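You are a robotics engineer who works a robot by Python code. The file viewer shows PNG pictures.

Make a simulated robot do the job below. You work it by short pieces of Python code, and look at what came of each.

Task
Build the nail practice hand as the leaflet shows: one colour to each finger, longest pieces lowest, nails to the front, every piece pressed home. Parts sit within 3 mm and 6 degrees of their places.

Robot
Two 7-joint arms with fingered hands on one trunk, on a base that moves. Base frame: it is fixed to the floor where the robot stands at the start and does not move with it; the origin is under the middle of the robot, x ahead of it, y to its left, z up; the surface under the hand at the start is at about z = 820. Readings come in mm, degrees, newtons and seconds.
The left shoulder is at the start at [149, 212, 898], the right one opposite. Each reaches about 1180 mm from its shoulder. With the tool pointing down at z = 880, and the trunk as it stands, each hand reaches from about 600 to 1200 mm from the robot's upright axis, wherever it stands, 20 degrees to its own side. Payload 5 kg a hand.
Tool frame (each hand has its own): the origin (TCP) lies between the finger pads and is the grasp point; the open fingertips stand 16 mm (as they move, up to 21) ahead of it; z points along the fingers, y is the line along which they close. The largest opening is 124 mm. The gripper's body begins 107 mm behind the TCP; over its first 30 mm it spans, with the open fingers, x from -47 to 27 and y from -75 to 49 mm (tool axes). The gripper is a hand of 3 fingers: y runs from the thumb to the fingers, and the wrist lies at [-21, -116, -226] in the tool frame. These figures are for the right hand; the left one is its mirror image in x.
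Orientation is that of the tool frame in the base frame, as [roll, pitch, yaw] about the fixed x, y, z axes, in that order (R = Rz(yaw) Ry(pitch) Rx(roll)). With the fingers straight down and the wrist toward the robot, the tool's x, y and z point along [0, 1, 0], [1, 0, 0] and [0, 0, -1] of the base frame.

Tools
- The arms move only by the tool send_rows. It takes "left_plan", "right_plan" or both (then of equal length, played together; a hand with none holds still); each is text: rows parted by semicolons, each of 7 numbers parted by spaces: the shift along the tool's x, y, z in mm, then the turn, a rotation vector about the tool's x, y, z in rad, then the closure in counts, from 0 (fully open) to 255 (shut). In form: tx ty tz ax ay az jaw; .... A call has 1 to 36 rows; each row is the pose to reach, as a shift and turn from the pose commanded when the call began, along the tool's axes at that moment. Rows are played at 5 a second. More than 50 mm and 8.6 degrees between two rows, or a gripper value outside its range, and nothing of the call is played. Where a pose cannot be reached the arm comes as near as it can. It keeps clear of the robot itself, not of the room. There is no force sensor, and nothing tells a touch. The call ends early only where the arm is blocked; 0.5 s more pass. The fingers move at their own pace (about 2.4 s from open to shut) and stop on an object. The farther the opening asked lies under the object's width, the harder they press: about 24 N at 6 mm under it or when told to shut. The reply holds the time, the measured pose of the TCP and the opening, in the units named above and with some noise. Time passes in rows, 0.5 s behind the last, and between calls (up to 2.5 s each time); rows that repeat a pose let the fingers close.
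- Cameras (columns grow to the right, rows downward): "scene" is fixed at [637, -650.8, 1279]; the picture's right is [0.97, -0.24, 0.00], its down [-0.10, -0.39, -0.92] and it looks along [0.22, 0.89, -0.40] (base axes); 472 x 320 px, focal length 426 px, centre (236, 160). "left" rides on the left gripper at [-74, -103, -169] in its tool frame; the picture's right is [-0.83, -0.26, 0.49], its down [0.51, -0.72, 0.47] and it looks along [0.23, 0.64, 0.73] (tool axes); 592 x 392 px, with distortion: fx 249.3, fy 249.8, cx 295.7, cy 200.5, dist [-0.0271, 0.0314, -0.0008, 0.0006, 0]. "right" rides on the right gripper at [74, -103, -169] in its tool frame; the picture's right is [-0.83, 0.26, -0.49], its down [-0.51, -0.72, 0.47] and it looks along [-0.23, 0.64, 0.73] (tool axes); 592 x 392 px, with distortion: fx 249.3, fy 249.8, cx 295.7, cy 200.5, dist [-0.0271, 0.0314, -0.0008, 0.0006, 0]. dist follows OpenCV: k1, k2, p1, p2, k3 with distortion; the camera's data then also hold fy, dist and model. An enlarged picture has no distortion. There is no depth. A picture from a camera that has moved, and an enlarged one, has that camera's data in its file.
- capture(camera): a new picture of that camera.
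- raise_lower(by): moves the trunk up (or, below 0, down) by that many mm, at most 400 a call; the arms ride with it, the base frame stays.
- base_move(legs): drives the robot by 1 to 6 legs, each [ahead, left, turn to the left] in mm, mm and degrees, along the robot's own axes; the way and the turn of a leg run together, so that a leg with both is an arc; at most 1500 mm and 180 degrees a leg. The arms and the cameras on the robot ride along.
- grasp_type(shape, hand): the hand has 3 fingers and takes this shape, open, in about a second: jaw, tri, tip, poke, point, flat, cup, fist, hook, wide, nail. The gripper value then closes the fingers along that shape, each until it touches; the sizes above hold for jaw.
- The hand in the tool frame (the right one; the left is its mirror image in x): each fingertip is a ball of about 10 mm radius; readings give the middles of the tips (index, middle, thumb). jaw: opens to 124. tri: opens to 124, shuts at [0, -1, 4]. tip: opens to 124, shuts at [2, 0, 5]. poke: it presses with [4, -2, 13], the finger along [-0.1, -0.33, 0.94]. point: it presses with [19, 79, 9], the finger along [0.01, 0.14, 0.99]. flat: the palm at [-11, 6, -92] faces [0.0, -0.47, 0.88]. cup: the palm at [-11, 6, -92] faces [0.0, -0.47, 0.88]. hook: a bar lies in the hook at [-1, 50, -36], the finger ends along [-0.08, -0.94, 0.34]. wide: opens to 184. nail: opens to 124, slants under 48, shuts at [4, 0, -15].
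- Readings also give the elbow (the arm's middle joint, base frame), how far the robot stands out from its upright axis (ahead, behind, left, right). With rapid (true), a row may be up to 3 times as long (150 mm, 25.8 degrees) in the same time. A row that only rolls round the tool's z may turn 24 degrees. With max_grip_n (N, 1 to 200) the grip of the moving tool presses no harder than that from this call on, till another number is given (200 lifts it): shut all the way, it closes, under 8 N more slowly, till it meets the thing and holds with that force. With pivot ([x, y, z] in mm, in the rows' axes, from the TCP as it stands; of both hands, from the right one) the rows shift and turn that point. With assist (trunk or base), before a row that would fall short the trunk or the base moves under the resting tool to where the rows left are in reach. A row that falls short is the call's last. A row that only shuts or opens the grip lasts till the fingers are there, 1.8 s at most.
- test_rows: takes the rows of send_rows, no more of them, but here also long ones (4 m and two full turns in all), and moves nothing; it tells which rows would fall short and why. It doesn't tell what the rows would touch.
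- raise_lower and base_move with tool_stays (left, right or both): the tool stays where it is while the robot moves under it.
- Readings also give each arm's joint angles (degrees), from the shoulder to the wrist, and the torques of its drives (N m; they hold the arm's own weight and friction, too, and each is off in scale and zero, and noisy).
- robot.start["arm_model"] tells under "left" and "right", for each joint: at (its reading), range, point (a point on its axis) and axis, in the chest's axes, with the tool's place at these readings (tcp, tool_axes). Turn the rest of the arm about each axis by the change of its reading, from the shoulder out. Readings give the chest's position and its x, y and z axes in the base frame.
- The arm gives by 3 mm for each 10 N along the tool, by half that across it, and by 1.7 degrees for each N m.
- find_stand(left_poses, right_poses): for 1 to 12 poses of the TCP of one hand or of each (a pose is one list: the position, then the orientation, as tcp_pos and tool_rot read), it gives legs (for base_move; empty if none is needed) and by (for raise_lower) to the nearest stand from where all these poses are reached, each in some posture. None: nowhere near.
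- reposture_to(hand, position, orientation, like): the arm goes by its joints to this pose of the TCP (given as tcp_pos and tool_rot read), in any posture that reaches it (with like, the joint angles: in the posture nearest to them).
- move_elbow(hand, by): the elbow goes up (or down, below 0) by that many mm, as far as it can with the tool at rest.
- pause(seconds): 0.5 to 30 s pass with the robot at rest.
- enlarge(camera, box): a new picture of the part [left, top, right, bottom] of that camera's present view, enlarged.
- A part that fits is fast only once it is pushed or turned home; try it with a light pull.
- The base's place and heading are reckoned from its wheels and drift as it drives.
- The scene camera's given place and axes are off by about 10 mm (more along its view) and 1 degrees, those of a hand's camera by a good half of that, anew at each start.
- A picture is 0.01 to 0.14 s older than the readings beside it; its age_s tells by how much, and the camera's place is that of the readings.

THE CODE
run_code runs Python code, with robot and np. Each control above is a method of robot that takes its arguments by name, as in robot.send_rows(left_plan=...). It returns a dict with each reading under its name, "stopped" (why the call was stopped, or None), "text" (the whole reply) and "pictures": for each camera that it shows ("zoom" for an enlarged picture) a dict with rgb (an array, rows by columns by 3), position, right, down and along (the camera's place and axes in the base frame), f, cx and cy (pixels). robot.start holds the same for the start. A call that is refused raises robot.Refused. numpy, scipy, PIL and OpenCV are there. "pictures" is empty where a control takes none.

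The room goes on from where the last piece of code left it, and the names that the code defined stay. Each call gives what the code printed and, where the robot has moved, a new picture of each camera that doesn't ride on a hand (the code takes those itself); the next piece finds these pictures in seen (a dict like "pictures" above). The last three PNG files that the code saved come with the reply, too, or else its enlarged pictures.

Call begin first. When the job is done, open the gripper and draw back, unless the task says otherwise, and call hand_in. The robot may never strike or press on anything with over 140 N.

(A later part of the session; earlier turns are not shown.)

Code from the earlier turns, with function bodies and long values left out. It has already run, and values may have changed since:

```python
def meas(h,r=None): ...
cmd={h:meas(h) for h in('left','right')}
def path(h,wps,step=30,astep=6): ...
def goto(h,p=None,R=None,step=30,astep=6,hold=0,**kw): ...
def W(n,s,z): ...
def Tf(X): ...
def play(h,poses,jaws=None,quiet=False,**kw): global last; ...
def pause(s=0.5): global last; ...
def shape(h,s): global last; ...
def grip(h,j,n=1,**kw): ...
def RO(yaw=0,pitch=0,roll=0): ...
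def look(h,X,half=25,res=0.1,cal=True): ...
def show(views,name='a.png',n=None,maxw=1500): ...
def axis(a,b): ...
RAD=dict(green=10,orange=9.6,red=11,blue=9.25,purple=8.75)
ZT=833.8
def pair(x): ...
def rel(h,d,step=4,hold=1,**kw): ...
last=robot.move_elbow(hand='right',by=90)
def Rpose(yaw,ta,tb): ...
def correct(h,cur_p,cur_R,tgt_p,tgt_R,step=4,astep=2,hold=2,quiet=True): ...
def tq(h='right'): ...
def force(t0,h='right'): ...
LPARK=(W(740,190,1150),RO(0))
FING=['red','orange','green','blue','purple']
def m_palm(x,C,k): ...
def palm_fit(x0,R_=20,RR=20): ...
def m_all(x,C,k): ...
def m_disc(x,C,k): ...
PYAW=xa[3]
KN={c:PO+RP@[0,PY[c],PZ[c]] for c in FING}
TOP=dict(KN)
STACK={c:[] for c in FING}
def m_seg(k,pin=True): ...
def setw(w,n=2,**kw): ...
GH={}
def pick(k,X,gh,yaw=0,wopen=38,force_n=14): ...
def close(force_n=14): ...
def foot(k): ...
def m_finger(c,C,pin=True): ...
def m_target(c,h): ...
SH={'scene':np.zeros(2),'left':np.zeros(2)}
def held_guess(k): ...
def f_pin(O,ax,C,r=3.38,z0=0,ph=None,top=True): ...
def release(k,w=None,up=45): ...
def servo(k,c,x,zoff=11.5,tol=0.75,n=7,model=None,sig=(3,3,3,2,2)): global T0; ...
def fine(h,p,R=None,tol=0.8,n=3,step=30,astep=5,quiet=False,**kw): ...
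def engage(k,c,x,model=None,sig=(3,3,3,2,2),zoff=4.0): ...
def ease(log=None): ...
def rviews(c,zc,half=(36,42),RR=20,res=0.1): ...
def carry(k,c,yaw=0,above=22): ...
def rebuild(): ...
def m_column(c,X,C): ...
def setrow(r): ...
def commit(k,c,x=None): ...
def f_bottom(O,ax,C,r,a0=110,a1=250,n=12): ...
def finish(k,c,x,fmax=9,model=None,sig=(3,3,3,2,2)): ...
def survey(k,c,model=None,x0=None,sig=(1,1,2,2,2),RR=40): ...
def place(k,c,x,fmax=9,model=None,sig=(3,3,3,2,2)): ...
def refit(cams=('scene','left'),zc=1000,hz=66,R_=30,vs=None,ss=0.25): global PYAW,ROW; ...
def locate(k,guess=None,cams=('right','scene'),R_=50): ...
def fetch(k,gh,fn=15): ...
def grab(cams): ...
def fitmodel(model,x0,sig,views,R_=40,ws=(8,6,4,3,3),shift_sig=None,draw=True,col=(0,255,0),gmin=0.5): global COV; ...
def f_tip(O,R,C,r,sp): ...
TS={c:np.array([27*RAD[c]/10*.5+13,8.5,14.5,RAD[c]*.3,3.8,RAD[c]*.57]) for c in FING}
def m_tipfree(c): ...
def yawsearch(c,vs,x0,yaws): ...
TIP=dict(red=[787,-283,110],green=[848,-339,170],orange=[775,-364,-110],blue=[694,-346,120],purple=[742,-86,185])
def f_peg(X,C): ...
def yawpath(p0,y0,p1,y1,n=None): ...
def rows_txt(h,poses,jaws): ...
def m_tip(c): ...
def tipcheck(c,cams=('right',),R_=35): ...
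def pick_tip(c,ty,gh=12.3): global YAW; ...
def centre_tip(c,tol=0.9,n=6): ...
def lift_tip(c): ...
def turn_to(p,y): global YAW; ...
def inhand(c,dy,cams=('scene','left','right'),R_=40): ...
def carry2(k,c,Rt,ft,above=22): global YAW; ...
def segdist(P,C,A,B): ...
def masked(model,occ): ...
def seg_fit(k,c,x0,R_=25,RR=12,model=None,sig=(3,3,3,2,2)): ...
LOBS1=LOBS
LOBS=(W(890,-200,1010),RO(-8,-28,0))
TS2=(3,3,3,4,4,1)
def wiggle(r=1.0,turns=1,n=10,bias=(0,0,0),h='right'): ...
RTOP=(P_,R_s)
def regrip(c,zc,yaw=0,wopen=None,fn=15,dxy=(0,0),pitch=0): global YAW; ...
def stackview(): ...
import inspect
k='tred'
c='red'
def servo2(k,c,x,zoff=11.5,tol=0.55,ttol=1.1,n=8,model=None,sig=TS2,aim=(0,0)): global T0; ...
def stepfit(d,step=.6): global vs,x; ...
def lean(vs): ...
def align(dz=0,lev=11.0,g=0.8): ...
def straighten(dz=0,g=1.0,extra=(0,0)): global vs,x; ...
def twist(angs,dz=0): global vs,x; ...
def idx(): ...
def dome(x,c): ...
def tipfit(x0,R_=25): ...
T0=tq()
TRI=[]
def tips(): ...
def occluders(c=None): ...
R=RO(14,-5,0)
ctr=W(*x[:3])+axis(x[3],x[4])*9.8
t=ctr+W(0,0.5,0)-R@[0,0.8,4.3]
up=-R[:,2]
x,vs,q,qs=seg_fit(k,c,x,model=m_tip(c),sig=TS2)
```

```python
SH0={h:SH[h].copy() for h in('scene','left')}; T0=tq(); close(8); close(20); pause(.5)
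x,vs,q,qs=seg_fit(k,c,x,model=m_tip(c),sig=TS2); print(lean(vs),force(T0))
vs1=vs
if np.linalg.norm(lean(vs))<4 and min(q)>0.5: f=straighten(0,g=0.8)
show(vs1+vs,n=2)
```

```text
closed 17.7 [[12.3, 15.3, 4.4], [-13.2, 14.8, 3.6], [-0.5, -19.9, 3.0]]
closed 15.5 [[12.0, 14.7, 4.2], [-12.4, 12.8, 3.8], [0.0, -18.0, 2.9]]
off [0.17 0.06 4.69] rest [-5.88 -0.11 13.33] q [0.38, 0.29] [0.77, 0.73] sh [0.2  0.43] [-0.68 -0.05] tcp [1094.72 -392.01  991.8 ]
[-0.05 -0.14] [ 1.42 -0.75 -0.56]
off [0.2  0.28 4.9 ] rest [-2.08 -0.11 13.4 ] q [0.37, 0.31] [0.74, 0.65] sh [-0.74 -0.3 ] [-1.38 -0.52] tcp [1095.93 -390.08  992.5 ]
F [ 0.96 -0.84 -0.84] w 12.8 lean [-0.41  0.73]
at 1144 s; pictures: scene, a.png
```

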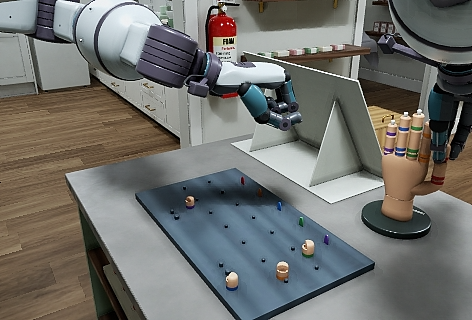

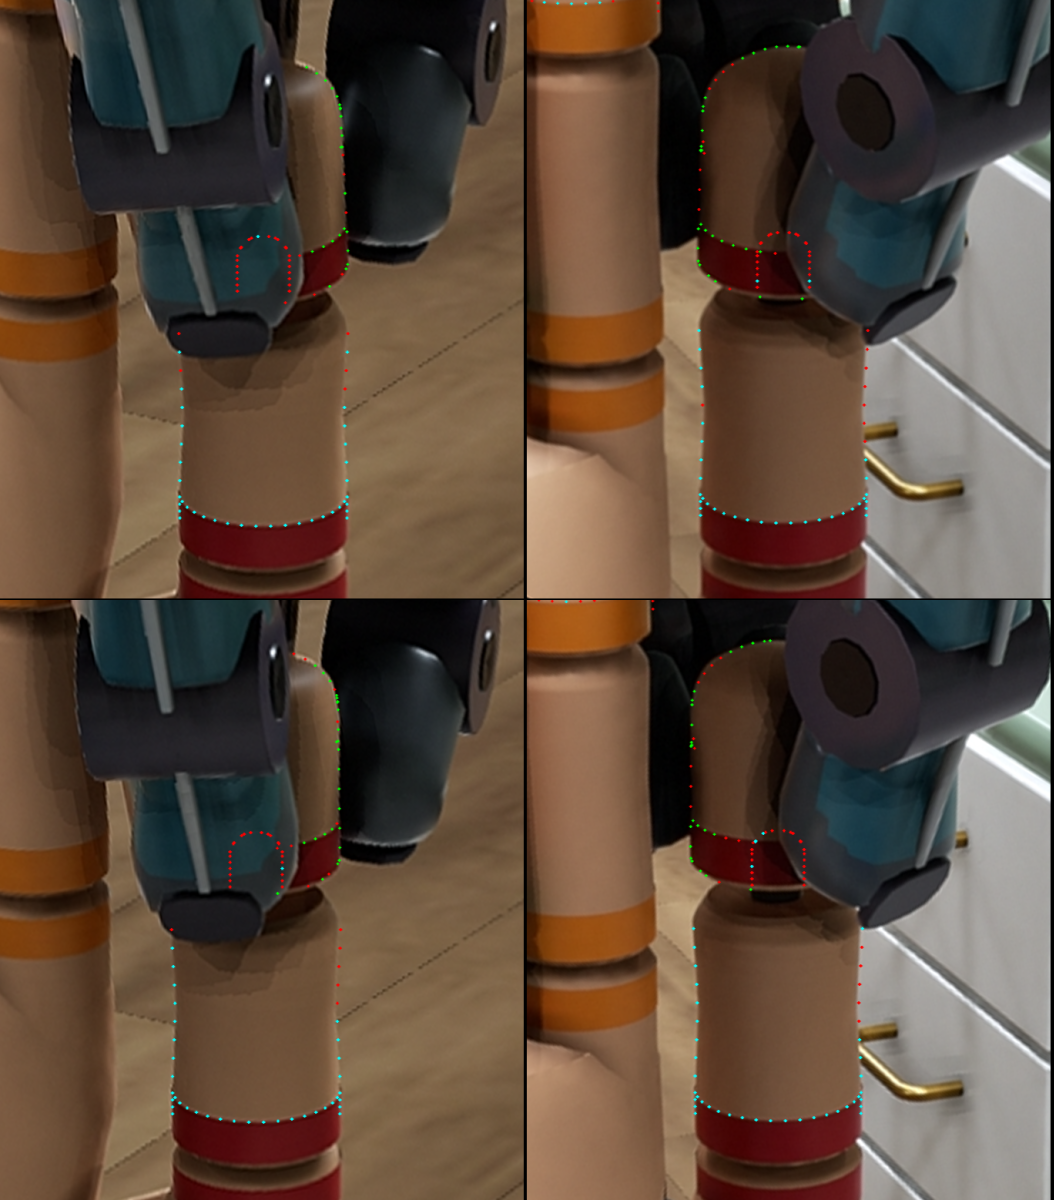

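```python
print(last['right_fingertips'])
f=stepfit((0.3,-1.5,-4.0),step=1.0); print('   lean',lean(vs),last['right_fingertips'])
for i in range(5):
    if f[2]>12 or last['right_grip_width']<9 or np.hypot(x[3],x[4])>6 or x[2]-TOP[c][2]<1.35: break
    f=stepfit((0,-0.2,-2.0),step=1.0); print('   lean',lean(vs),last['right_fingertips'])
show(vs)
```

```text
[[11.9, 16.1, 6.1], [-12.1, 14.2, 4.0], [0.3, -17.0, 3.3]]
F [ 3.79 -0.39  3.67] w 12.9
off [-0.56 -0.39  4.82] rest [-0.18  0.55 13.42] q [0.38, 0.31] [0.79, 0.75] sh [0.22 0.65] [-2.04 -0.14] tcp [1096.07 -392.73  989.6 ]
   lean [1.45 0.75] [[11.9, 16.1, 6.1], [-12.1, 14.2, 4.0], [0.3, -17.0, 3.3]]
F [ 2.33 -1.12  5.5 ] w 12.9
off [-0.52 -0.45  4.78] rest [-0.1   1.02 13.4 ] q [0.33, 0.31] [0.83, 0.8] sh [0.32 0.71] [-1.91  0.01] tcp [1096.07 -392.73  989.1 ]
   lean [1.42 0.62] [[12.0, 14.5, 3.8], [-12.1, 14.2, 4.0], [0.3, -17.0, 3.3]]
F [ 1.95 -1.56  6.61] w 13.4
off [-0.14 -0.09  4.57] rest [-0.92  0.59 13.41] q [0.36, 0.27] [0.61, 0.82] sh [0.72 0.88] [-1.58 -0.04] tcp [1096.12 -392.23  989.9 ]
   lean [1.55 0.22] [[12.0, 14.5, 3.8], [-12.3, 13.0, 4.0], [0.3, -17.0, 3.3]]
F [ 0.98 -1.89  8.45] w 13.5
off [-0.01 -0.4   4.52] rest [-2.5   1.74 13.52] q [0.36, 0.23] [0.76, 0.61] sh [1.15 1.08] [-1.23 -0.05] tcp [1095.82 -392.87  987.9 ]
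   lean [ 1.68 -0.2 ] [[12.0, 14.5, 3.8], [-12.3, 13.0, 4.0], [0.3, -17.0, 3.3]]
F [ 2.07 -1.13  7.11] w 13.8
off [ 0.07 -0.23  0.9 ] rest [-1.77  0.66 13.62] q [0.37, 0.26] [0.69, 0.78] sh [0.6  0.91] [-1.53 -0.07] tcp [1095.98 -392.7   984.5 ]
   lean [1.35 0.24] [[12.0, 14.5, 3.8], [-12.3, 13.0, 4.0], [0.3, -17.0, 3.3]]
at 1152 s; pictures: scene, a.png
```

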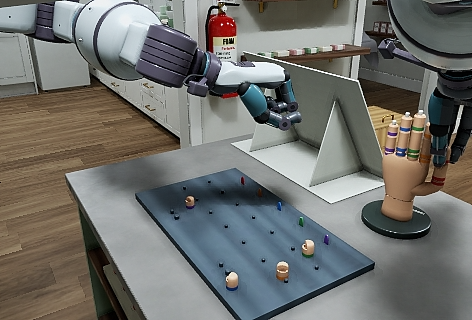

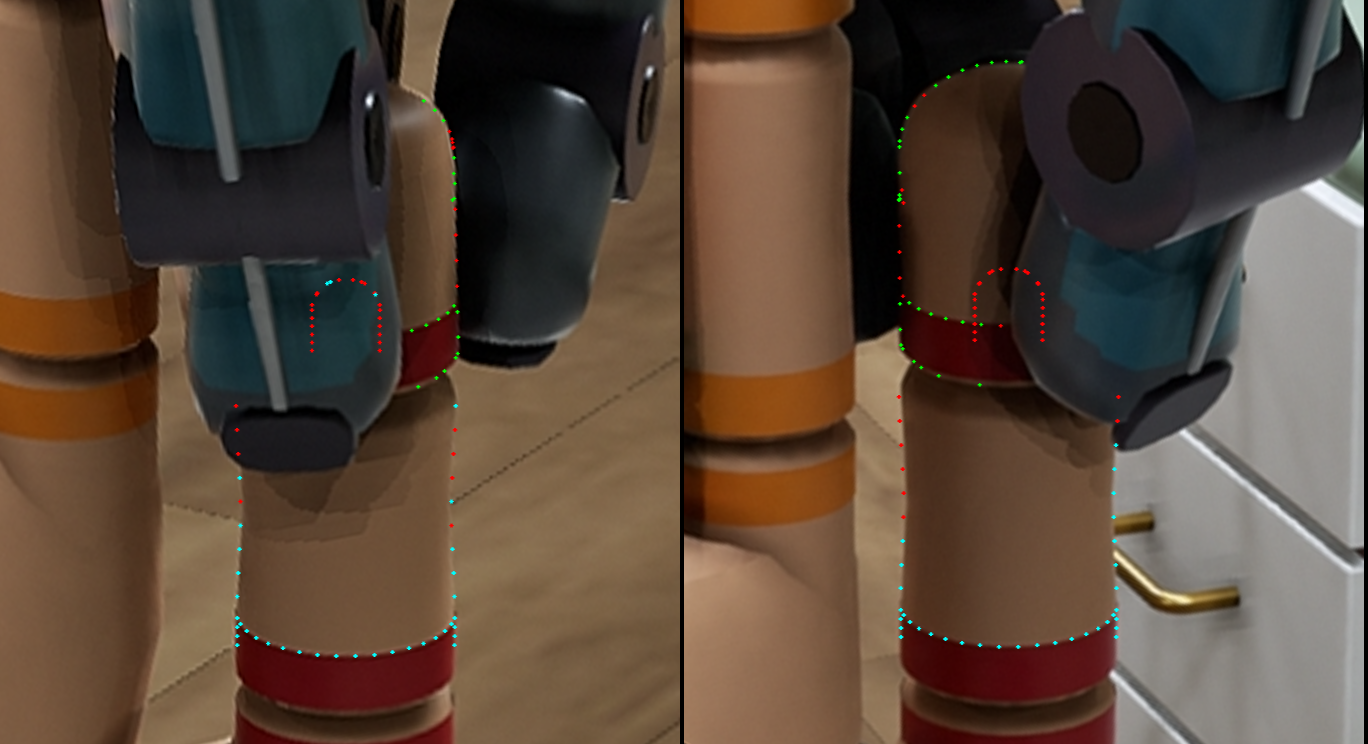

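```python
f=stepfit((0,0,-1.8),step=1.0)
rel('right',(0,0,5),step=1.5,quiet=True); print(force(T0))
grip('right',186,3); pause(.5); rel('right',(0,0,55),step=6,quiet=True); rel('right',(-25,-15,45),step=12,quiet=True); pause(.5)
xs,vs=survey(k,c,model=m_tip(c),x0=[*Tf(TOP[c]+[0,0,1]),0,0,PYAW],sig=(1,1,2,3,3,1)); show(vs,'a.png')
show(stackview(),'b.png')
```

```text
F [ 1.55 -2.11  8.66] w 13.8
off [-0.18 -0.36  0.75] rest [-0.41  0.78 13.65] q [0.35, 0.25] [0.67, 0.78] sh [0.4  0.78] [-1.84 -0.06] tcp [1096.19 -392.35  984.1 ]
[ 1.43 -0.8   3.33]
SEAT tred off [ 0.   -0.03  0.71] rest [ 0.15  0.06 14.31] q [0.49, 0.33] [0.78, 0.84] sh [-0.22  0.51] [-3.03 -0.62]
at 1161 s; pictures: scene, a.png, b.png
```

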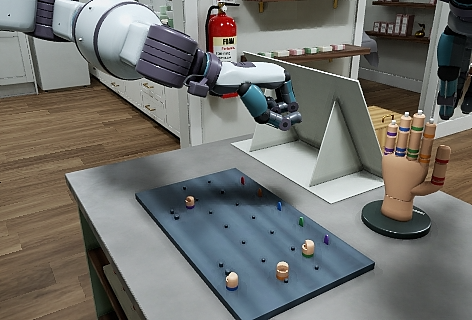

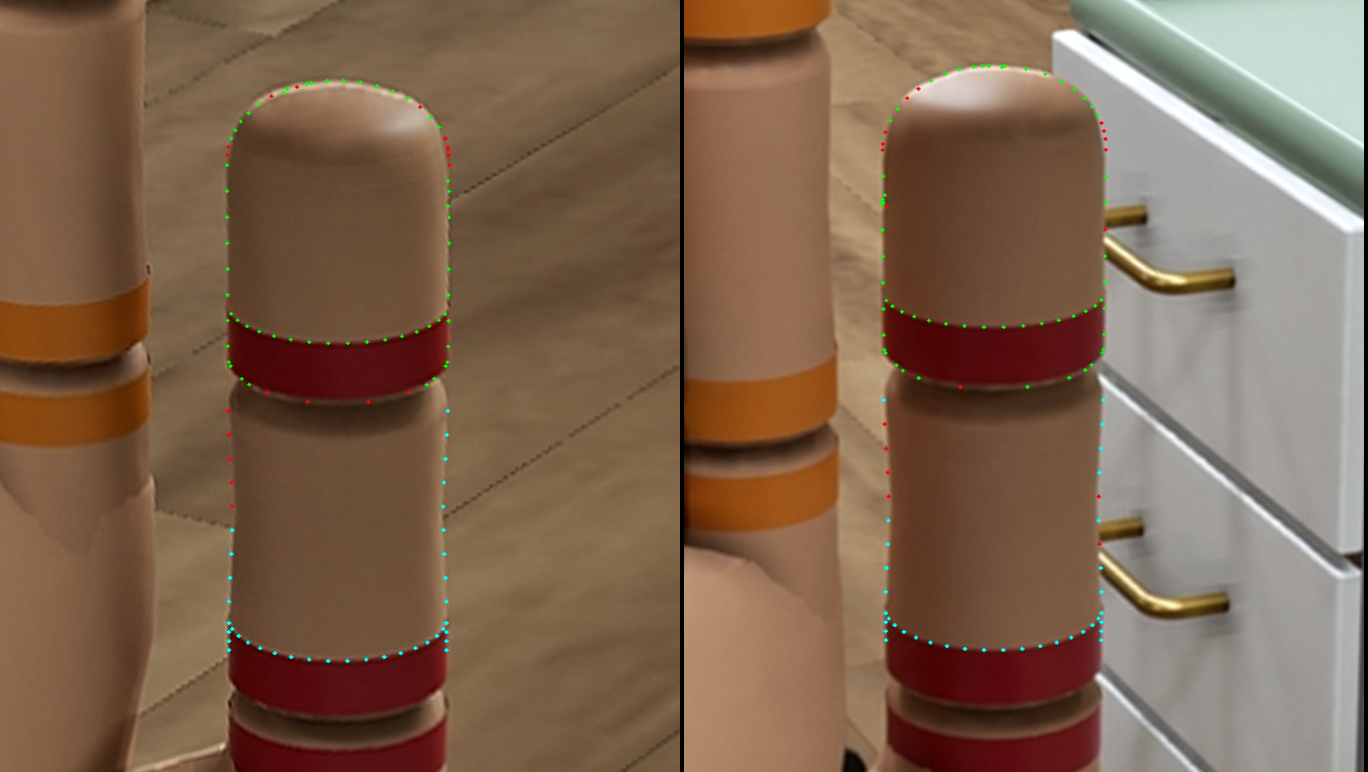

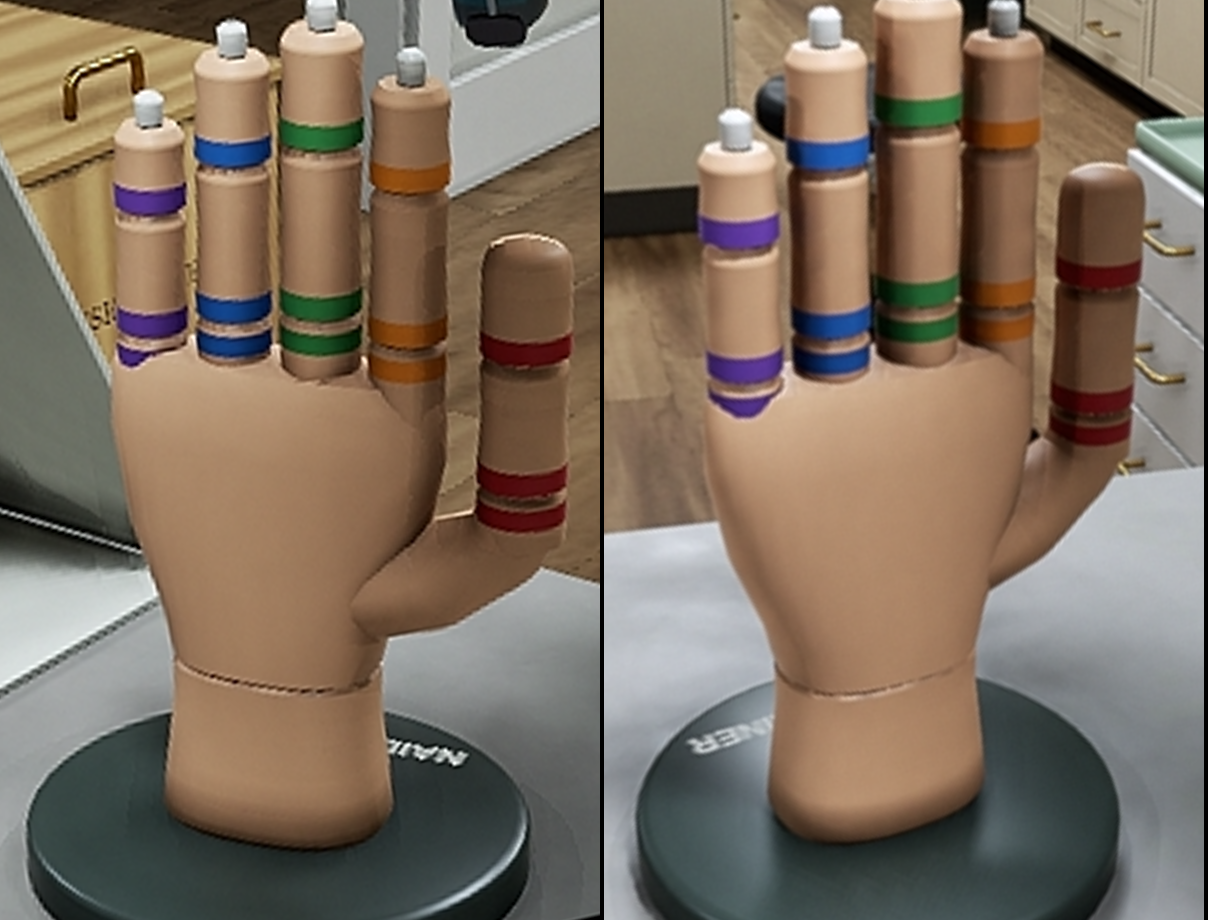

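```python
commit('tred','red')
vs=refit(); show(vs,'a.png')
goto('right',W(1100,-470,1120),RO(-10),step=20,astep=4,quiet=True); goto('right',*RTOP,step=20,astep=4,hold=2,quiet=True); YAW=-10; pause(.5)
def topcheck(cs,res=0.08):
    vs=[]
    for c in cs:
        O=TOP[c]+[0,0,0.8]; v=look('right',O+[0,0,16],22,res)
        x,q,sh=fitmodel(m_tip(c),[*Tf(O),0,0,PYAW],[2,2,.01,.5,.5,10],[v],R_=50,ws=(16,12,8,6,4,3,3)); print(c,'yaw',x[5],'+-',COV[5],'PYAW',PYAW,'off',x[:3]-Tf(O),q); vs.append(v)
    return vs
vs=topcheck(['red']); vs.append(vs[0]['rgb']); show(vs,'b.png')
```

```text
ROW [1081.45 -327.44  880.39   14.69] [0.82, 0.66] [ 0.66  1.02 -1.   -0.62]
red yaw 15.166782406562074 +- 0.21816287159958025 PYAW 14.685538949719941 off [-0.1  -2.16 -0.  ] [0.88]
at 1165 s; pictures: scene, a.png, b.png
```

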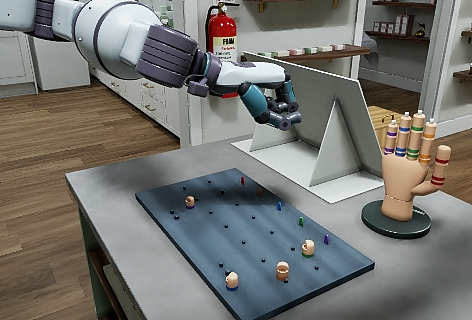

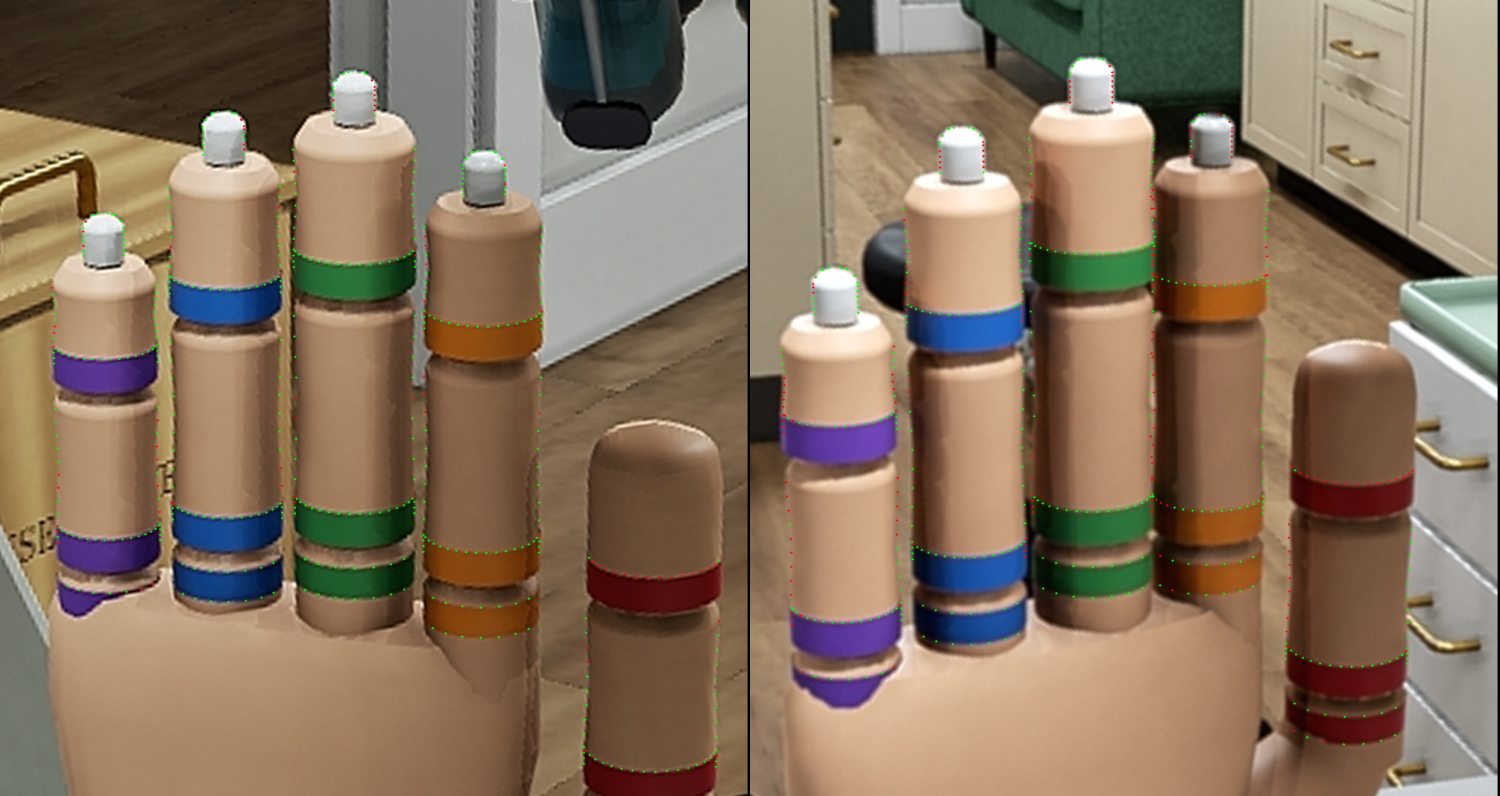

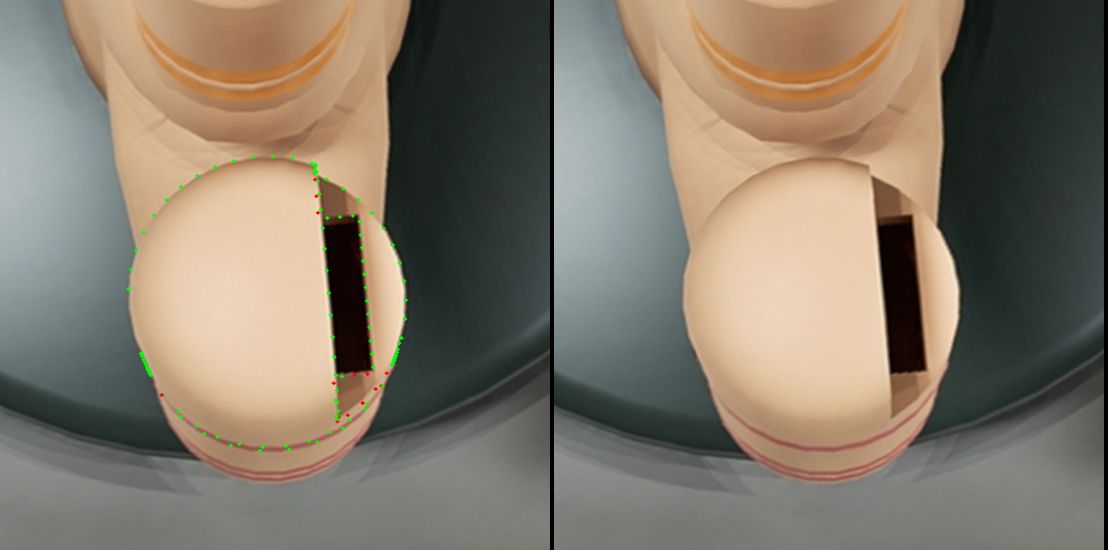

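```python
ROW=np.array([1081.05,-329.0,880.35,14.4]); PYAW=14.4; setrow(ROW); rebuild()
goto('right',W(1100,-470,1130),RO(-10),step=20,astep=4,quiet=True); goto('right',W(950,-400,1130),RO(0),step=25,astep=4,quiet=True); YAW=0
shape('right','tip'); setw(36,3)
PCN=np.array([0.2,-1.2,4.2])
def pick_tip(c,ty,gh=10.3):
    global YAW
    k='t'+c; X=W(*TIP[c][:2],ZT); R=RO(ty); t=X+[0,0,gh]-R@PCN; GH[k]=gh
    if np.linalg.norm(meas('left')[0]-LPARK[0])>20: goto('left',*LPARK,step=35,quiet=True)
    p0=meas('right')[0]; mid=W(min(TIP[c][0],790),max(TIP[c][1],-320),1000)
    play('right',path('right',[(np.r_[p0[:2],max(p0[2],1000)],None),(np.r_[mid[:2],max(p0[2],1000)],None),(mid,None)],step=30),quiet=True)
    play('right',path('right',yawpath(mid,YAW,t+[0,0,110],ty),step=30,astep=6),quiet=True); YAW=ty
    setw(2*RAD[c]+16,1)
    goto('right',t+[0,0,40],R,step=15,quiet=True); pause(.5)
    x,q,vs=tipcheck(c,R_=45)
    if q[0]<0.5 or np.linalg.norm(x[:2]-TIP[c][:2])>3: show(vs); raise RuntimeError('tip not where expected')
    fine('right',t+[0,0,8],R,step=8,n=1,quiet=True)
    fine('right',t,R,step=4,n=4,tol=0.8)
    x,q,vs2=tipcheck(c); return vs+vs2
def centre_tip(c,tol=0.8,n=7):
    k='t'+c
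    for i in range(n):
        x,q,vs=tipcheck(c); pm,Rm=meas('right'); t=W(x[0],x[1],ZT+GH[k])-Rm@PCN; e=t-pm; et=Rm.T@e; print('  tool err',et)
        if abs(et[0])<tol and abs(et[1])<1.5 and abs(et[2])<1.0: return vs
        goto('right',cmd['right'][0]+0.55*e,None,hold=1,quiet=True); pause(.5)
    raise RuntimeError('not centred')
c='purple';k='tpurple'
vs=pick_tip(c,-180,gh=10.8); vs2=centre_tip(c); show(vs[:2]+vs2)
```

```text
tip purple [-0.48  0.06 -0.6 ] [0.6]
right at [741.27 -85.94 850.3 ] miss [0.41 0.53 1.5 ] rot [0.2 0.1 0. ] w 32.2 n 4
tip purple [0.26 0.28 1.43] [0.61]
tip purple [0.26 0.28 1.46] [0.62]
  tool err [0.27 0.14 1.5 ]
tip purple [-0.92  0.18 -0.41] [0.58]
  tool err [ 0.12 -1.39  1.28]
tip purple [-1.85 -0.07  0.47] [0.68]
  tool err [0.76 1.77 2.1 ]
tip purple [ 0.17 -0.17 -0.59] [0.79]
  tool err [-0.03 -0.1   0.2 ]
at 1202 s; pictures: scene, a.png
```

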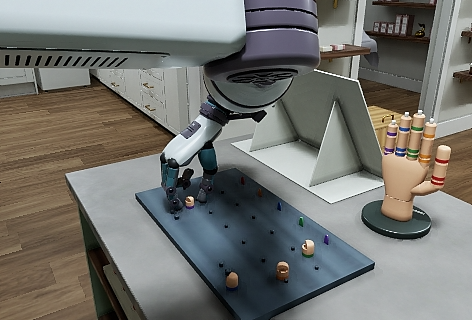

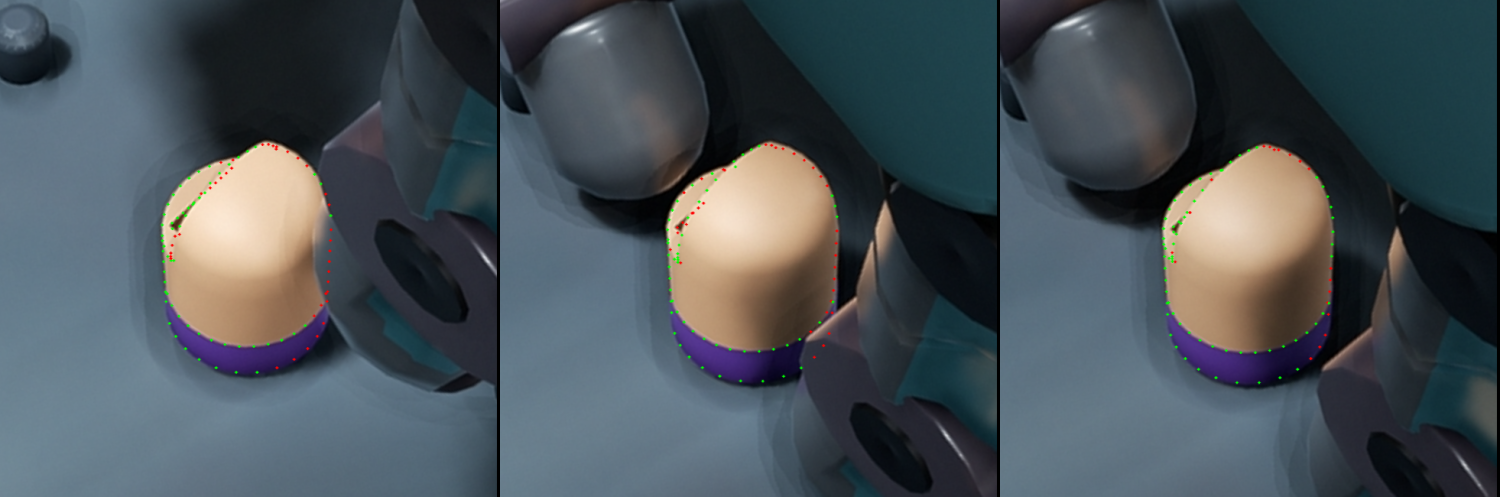

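```python
def lift_tip(c,fn=10):
    close(fn); assert 2*RAD[c]-8<last['right_grip_width']<2*RAD[c]+1
    rel('right',(0,0,15),step=4,quiet=True); rel('right',(0,0,110),step=20,quiet=True); print(last['right_grip_width'],last['right_fingertips'])
lift_tip(c)
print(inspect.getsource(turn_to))
turn_to(W(800,-260,1000),-189); goto('left',W(780,60,1010),RO(-30,-30,0),step=30,astep=5,hold=2,quiet=True); pause(1)
x,Rt,vs=inhand(c,15.5); print(last['right_grip_width']); show(vs)
```

```text
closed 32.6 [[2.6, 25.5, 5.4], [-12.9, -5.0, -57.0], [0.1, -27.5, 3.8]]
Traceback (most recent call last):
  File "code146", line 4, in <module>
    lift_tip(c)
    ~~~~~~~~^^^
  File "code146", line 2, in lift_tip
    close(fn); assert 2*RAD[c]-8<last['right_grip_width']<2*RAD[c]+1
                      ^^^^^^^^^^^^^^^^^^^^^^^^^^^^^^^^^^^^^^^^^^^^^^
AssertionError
at 1208 s; pictures: scene
```

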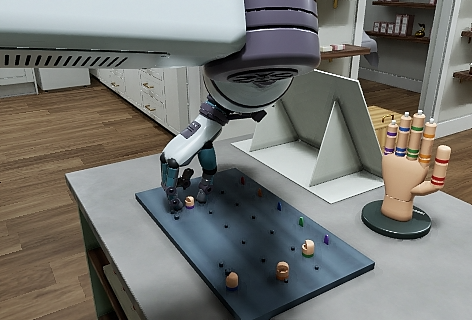

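```python
print(Tf(cmd['right'][0]),Tf(meas('right')[0]))
setw(34,1); rel('right',(0,0,7),step=2,quiet=True); pause(.5); print(Tf(cmd['right'][0]),Tf(meas('right')[0]))
GH[k]=12.3; vs=centre_tip(c); print(Tf(cmd['right'][0]),Tf(meas('right')[0]))
vs.append(look('scene',W(*TIP[c][:2],846),(40,30),0.1)); show(vs)
```

```text
[739.71 -86.93 843.07] [741.07 -86.61 849.9 ]
[739.71 -86.93 850.07] [740.71 -87.12 851.3 ]
tip purple [-2.85 -2.3  -0.  ] [0.2]
  tool err [1.65 2.68 1.  ]
tip purple [-1.56  4.04  8.19] [0.2]
  tool err [-5.75 -1.32 -0.09]
tip purple [ -3.62  -0.68 -13.39] [0.49]
  tool err [3.47 2.82 0.59]
tip purple [-3.17 -2.23  0.52] [0.38]
  tool err [2.01 0.2  0.99]
tip purple [-3.26 -2.36  0.05] [0.38]
  tool err [ 1.74 -1.5   0.19]
tip purple [ -3.2   -1.77 -14.03] [0.43]
  tool err [-0.25  1.36 -0.2 ]
[738.13 -88.65 848.6 ] [739.04 -88.5  850.1 ]
at 1217 s; pictures: scene, a.png
```

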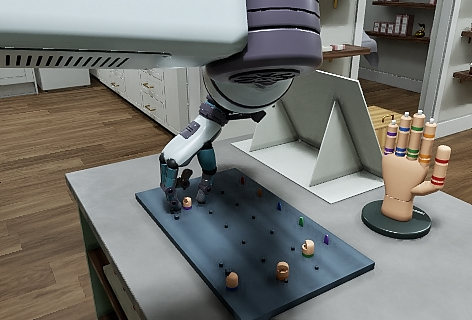

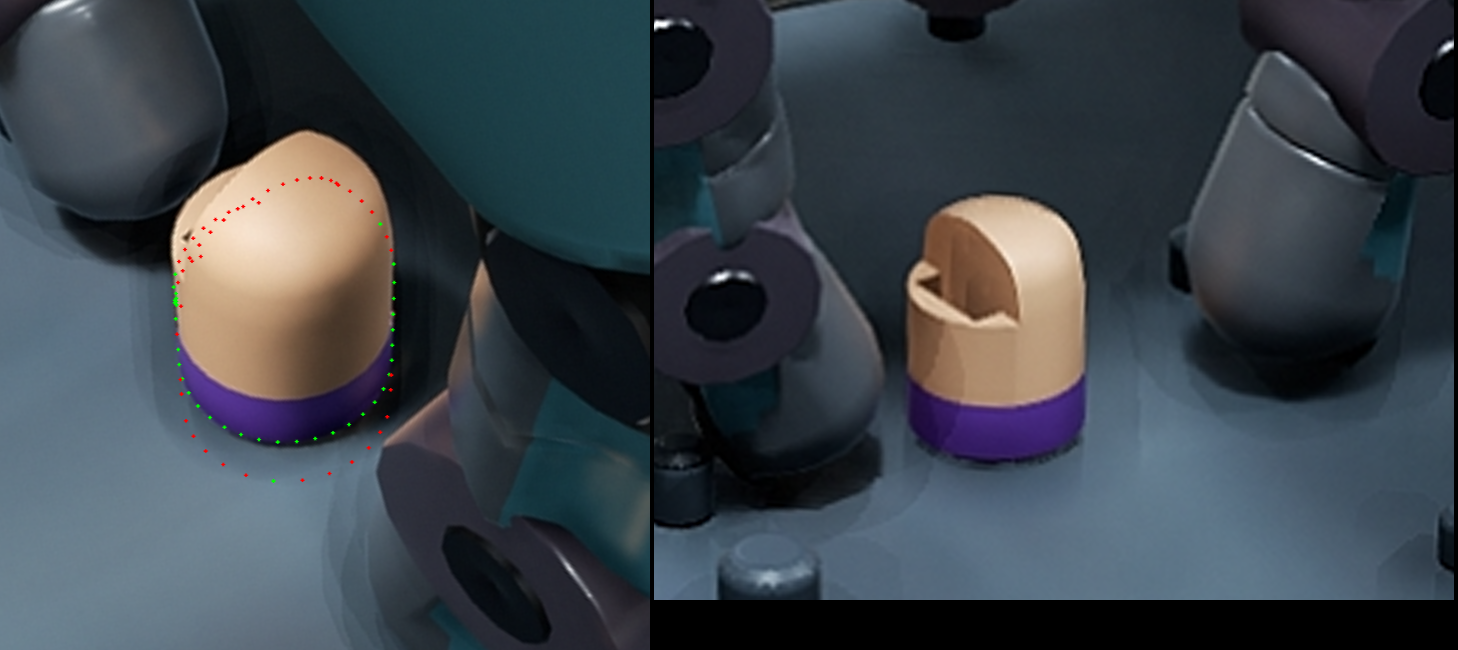

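```python
rel('right',(0,0,3.5),step=2,quiet=True); pause(.5)
X=W(TIP[c][0]-4,TIP[c][1],846); vs=[look(h,X,(28,28),0.08) for h in('right','scene')]
x,q,sh=fitmodel(m_tipfree(c),[TIP[c][0]-5,TIP[c][1]+1,TIP[c][2],*TS[c]],[5,5,10]+[.001]*6,vs,R_=70,ws=(16,12,8,6,4,3),shift_sig=.8); print(x[:3],x[:3]-TIP[c],q,sh); show(vs)
```

```text
[736.   -87.55 192.89] [-6.06 -0.88 -2.66] [0.78, 0.83] [[-0.45  0.62]
 [-0.79 -0.62]]
at 1218 s; pictures: scene, a.png
```

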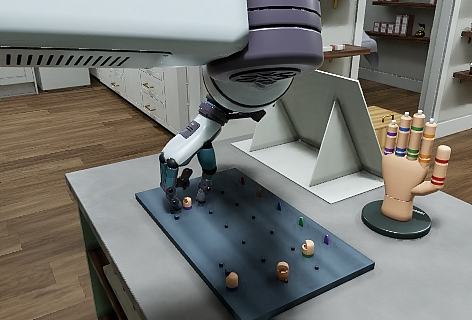

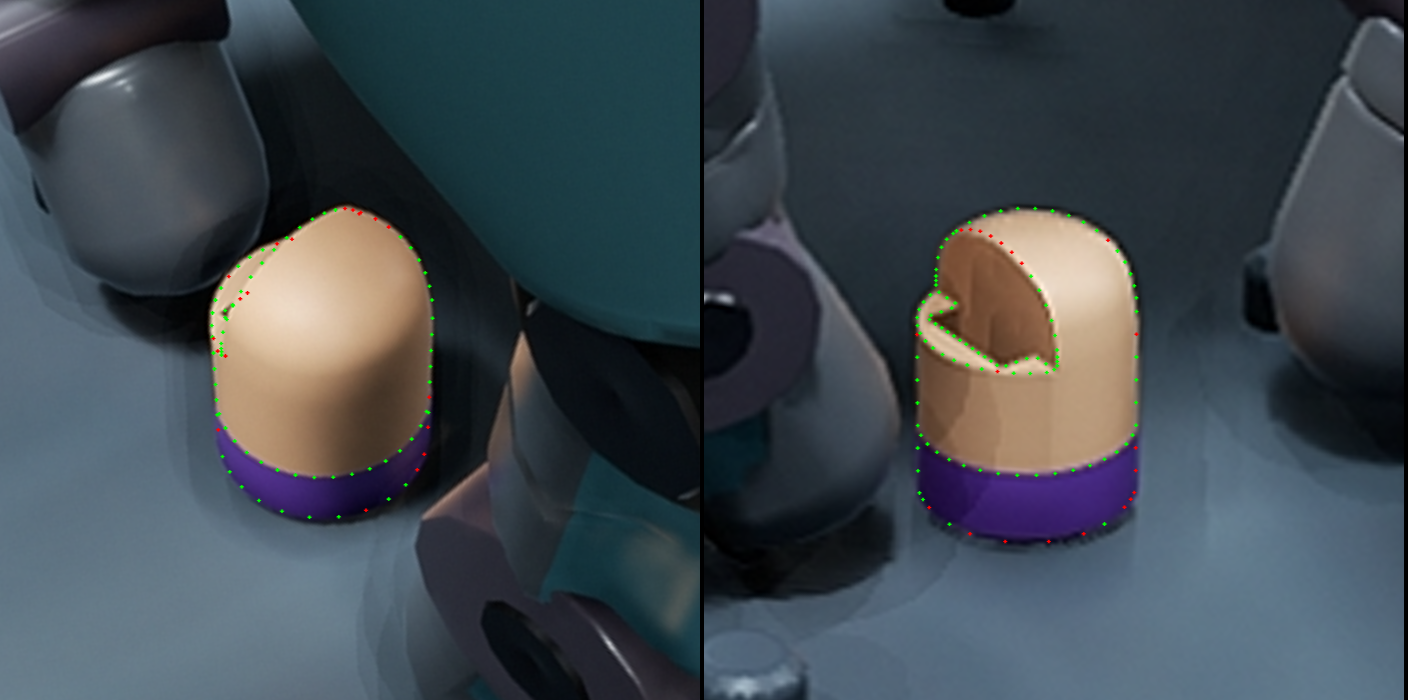

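```python
TIP[c]=x[:3].copy(); GH[k]=13.0
def centre_tip(c,tol=0.8,n=7):
    k='t'+c
    for i in range(n):
        x,q,vs=tipcheck(c); pm,Rm=meas('right'); t=W(x[0],x[1],ZT+GH[k])-Rm@PCN; e=t-pm; et=Rm.T@e; print('  tool err',et,'cmd-meas z',cmd['right'][0][2]-pm[2])
        if q[0]<0.5: show(vs); raise RuntimeError('poor fit')
        if abs(et[0])<tol and abs(et[1])<1.5 and -1.0<et[2]<0.8: return vs
        p=cmd['right'][0]+0.55*e; p[2]=max(p[2],t[2]-2.0)
        goto('right',p,None,hold=1,quiet=True); pause(.5)
    raise RuntimeError('not centred')
vs=centre_tip(c); lift_tip(c,9)
turn_to(W(800,-260,1000),-189); goto('left',W(780,60,1010),RO(-30,-30,0),step=30,astep=5,hold=2,quiet=True); pause(1)
x,Rt,vs=inhand(c,13); print(last['right_grip_width']); show(vs)
```

```text
tip purple [ 0.28 -0.65  0.89] [0.81]
  tool err [-0.13  3.75 -0.69] cmd-meas z 1.799019081217807
tip purple [0.48 0.16 0.31] [0.71]
  tool err [-0.43  2.54  0.71] cmd-meas z 0.7864973021436299
tip purple [-1.07  0.78 -0.49] [0.62]
  tool err [-0.86  0.71 -0.4 ] cmd-meas z 1.503975523069471
tip purple [ 0.45  0.04 -0.44] [0.61]
  tool err [-0.54 -0.84  1.29] cmd-meas z 0.02645374399537559
tip purple [ 0.32 -0.64  0.56] [0.85]
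  tool err [ 0.1  -0.21  1.39] cmd-meas z -0.7860680350787561
tip purple [-0.69  0.32  0.31] [0.71]
  tool err [-0.73  1.05  0.5 ] cmd-meas z -0.6524555012838391
closed 14.0 [[2.9, 15.1, 5.1], [-12.9, -4.9, -64.0], [-0.4, -16.6, 3.1]]
14.3 [[2.9, 15.1, 5.1], [-12.2, -3.1, -70.9], [-0.4, -16.6, 3.1]]
in hand [ 803.62 -259.87  983.47   -2.27    0.7  -173.9 ] [0.56, 0.66, 0.47] sd [0.2  0.21 0.25] rel. to tool rpy [ 0.94  2.18 15.22] foot [-0.44 -1.37 16.23]
14.5
at 1235 s; pictures: scene, a.png
```

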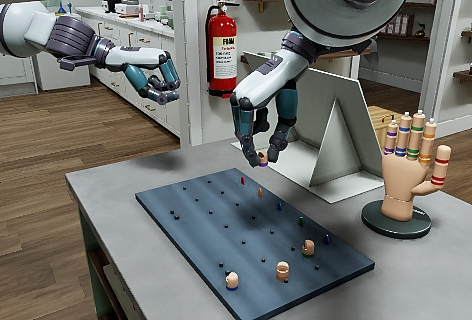

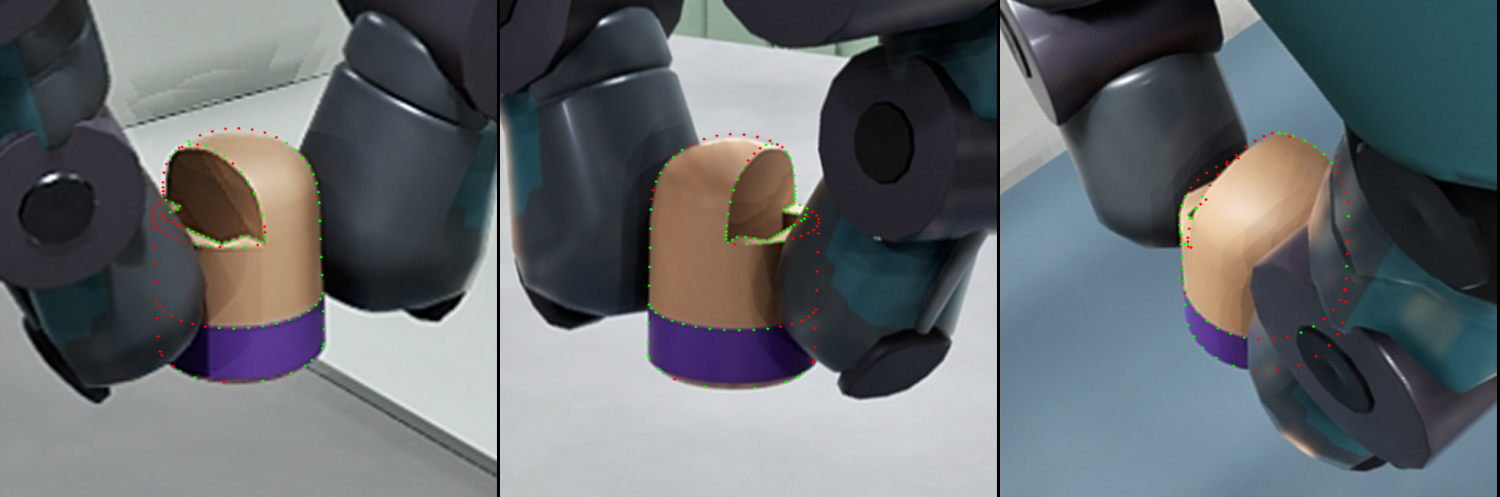

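```python
pm,Rm=meas('right'); ft=Rm.T@(W(*x[:3])-pm); LOBS0=LOBS; LOBS=LOBS1
TS['purple'][0]-=0.6
g=carry2(k,c,Rt,ft,above=22)
x,vs,q,qs=seg_fit(k,c,[*g,0,0,PYAW],model=m_tip(c),sig=TS2,R_=35,RR=20)
vs1=vs
if min(q)>0.4 and min(qs)>0.3:
    x,vs,ok=servo2(k,c,x,zoff=12.5,n=6); print(ok,last['right_grip_width'])
show(vs1+vs,n=2)
```

```text
off [ 2.37 -0.35 22.83] rest [-1.69  0.11 14.21] q [0.91, 0.89] [0.84, 0.78] sh [-0.33  0.83] [-0.11  0.14] tcp [1073.78 -296.88 1056.3 ]
off [-0.15  0.55 13.58] rest [ 0.8  -0.06 14.05] q [0.86, 0.91] [0.88, 0.77] sh [-0.34  0.81] [-0.13  0.15] tcp [1071.9  -296.53 1047.9 ]
off [-0.81 -0.32 13.61] rest [ 0.9  -0.01 14.11] q [0.87, 0.88] [0.73, 0.73] sh [-0.34  0.81] [-0.15  0.23] tcp [1070.49 -297.05 1048.4 ]
off [ 0.73  0.04 13.5 ] rest [ 0.38  0.1  13.82] q [0.87, 0.86] [0.9, 0.69] sh [-0.34  0.81] [-0.18  0.2 ] tcp [1073.92 -296.4  1047.2 ]
off [ 0.76  0.05 13.48] rest [ 0.42 -0.01 13.69] q [0.86, 0.88] [0.94, 0.71] sh [-0.34  0.81] [-0.15  0.08] tcp [1073.92 -296.4  1047.3 ]
off [ 0.75  0.05 13.45] rest [ 0.49 -0.06 13.6 ] q [0.87, 0.86] [0.96, 0.69] sh [-0.34  0.81] [-0.15  0.08] tcp [1073.92 -296.4  1047.3 ]
off [ 0.72  0.11 12.42] rest [ 0.61 -0.19 13.6 ] q [0.87, 0.88] [0.82, 0.72] sh [-0.35  0.81] [-0.13  0.08] tcp [1072.01 -297.19 1046.1 ]
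False 14.1
at 1265 s; pictures: scene, a.png
```

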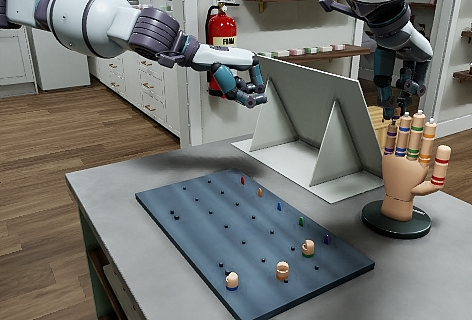

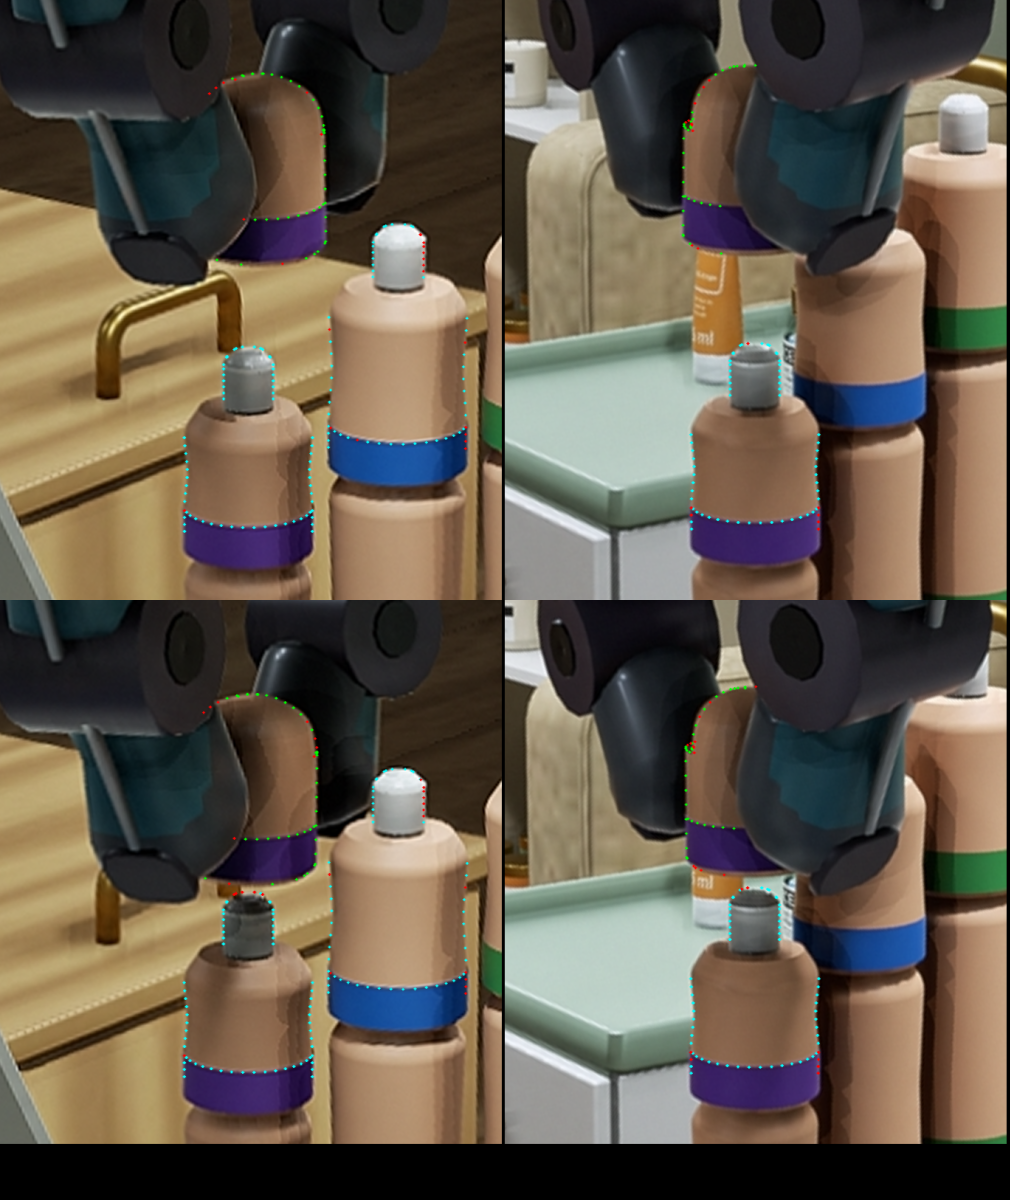

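```python
SH0={h:SH[h].copy() for h in('scene','left')}; T0=tq()
f=stepfit((-0.3,0,-5.5),step=1.0); print('   lean',lean(vs))
for i in range(3):
    if f[2]>6 or last['right_grip_width']<11.5 or np.hypot(x[3],x[4])>4 or x[2]-TOP[c][2]<1.35: break
    f=stepfit((0,0,-1.7),step=.9); print('   lean',lean(vs))
show(vs)
```

```text
F [-0.95 -0.58  2.58] w 14.1
off [ 0.18 -0.05  7.75] rest [ 0.01 -0.59 13.55] q [0.74, 0.83] [0.78, 0.81] sh [-0.74  1.03] [0.54 0.18] tcp [1072.06 -297.73 1042.8 ]
   lean [-0.9  -0.21]
F [1.18 0.24 3.97] w 14.6
off [0.1  0.05 6.89] rest [-0.31  0.8  13.56] q [0.74, 0.65] [0.71, 0.79] sh [-1.37  1.11] [0.64 0.54] tcp [1069.85 -295.7  1039.4 ]
   lean [-1.54  0.09]
F [0.86 0.4  4.53] w 14.7
off [0.17 0.04 6.7 ] rest [-0.58  1.03 13.43] q [0.7, 0.74] [0.8, 0.77] sh [-0.76  0.97] [0.24 0.23] tcp [1071.33 -296.67 1040.2 ]
   lean [-0.67 -0.  ]
F [ 0.1  -0.3   6.41] w 14.9
off [0.18 0.09 6.43] rest [-0.68  1.72 13.35] q [0.72, 0.68] [0.8, 0.76] sh [-0.78  0.93] [-0.9   1.15] tcp [1071.32 -295.31 1039.4 ]
   lean [0.26 0.75]
at 1271 s; pictures: scene, a.png
```

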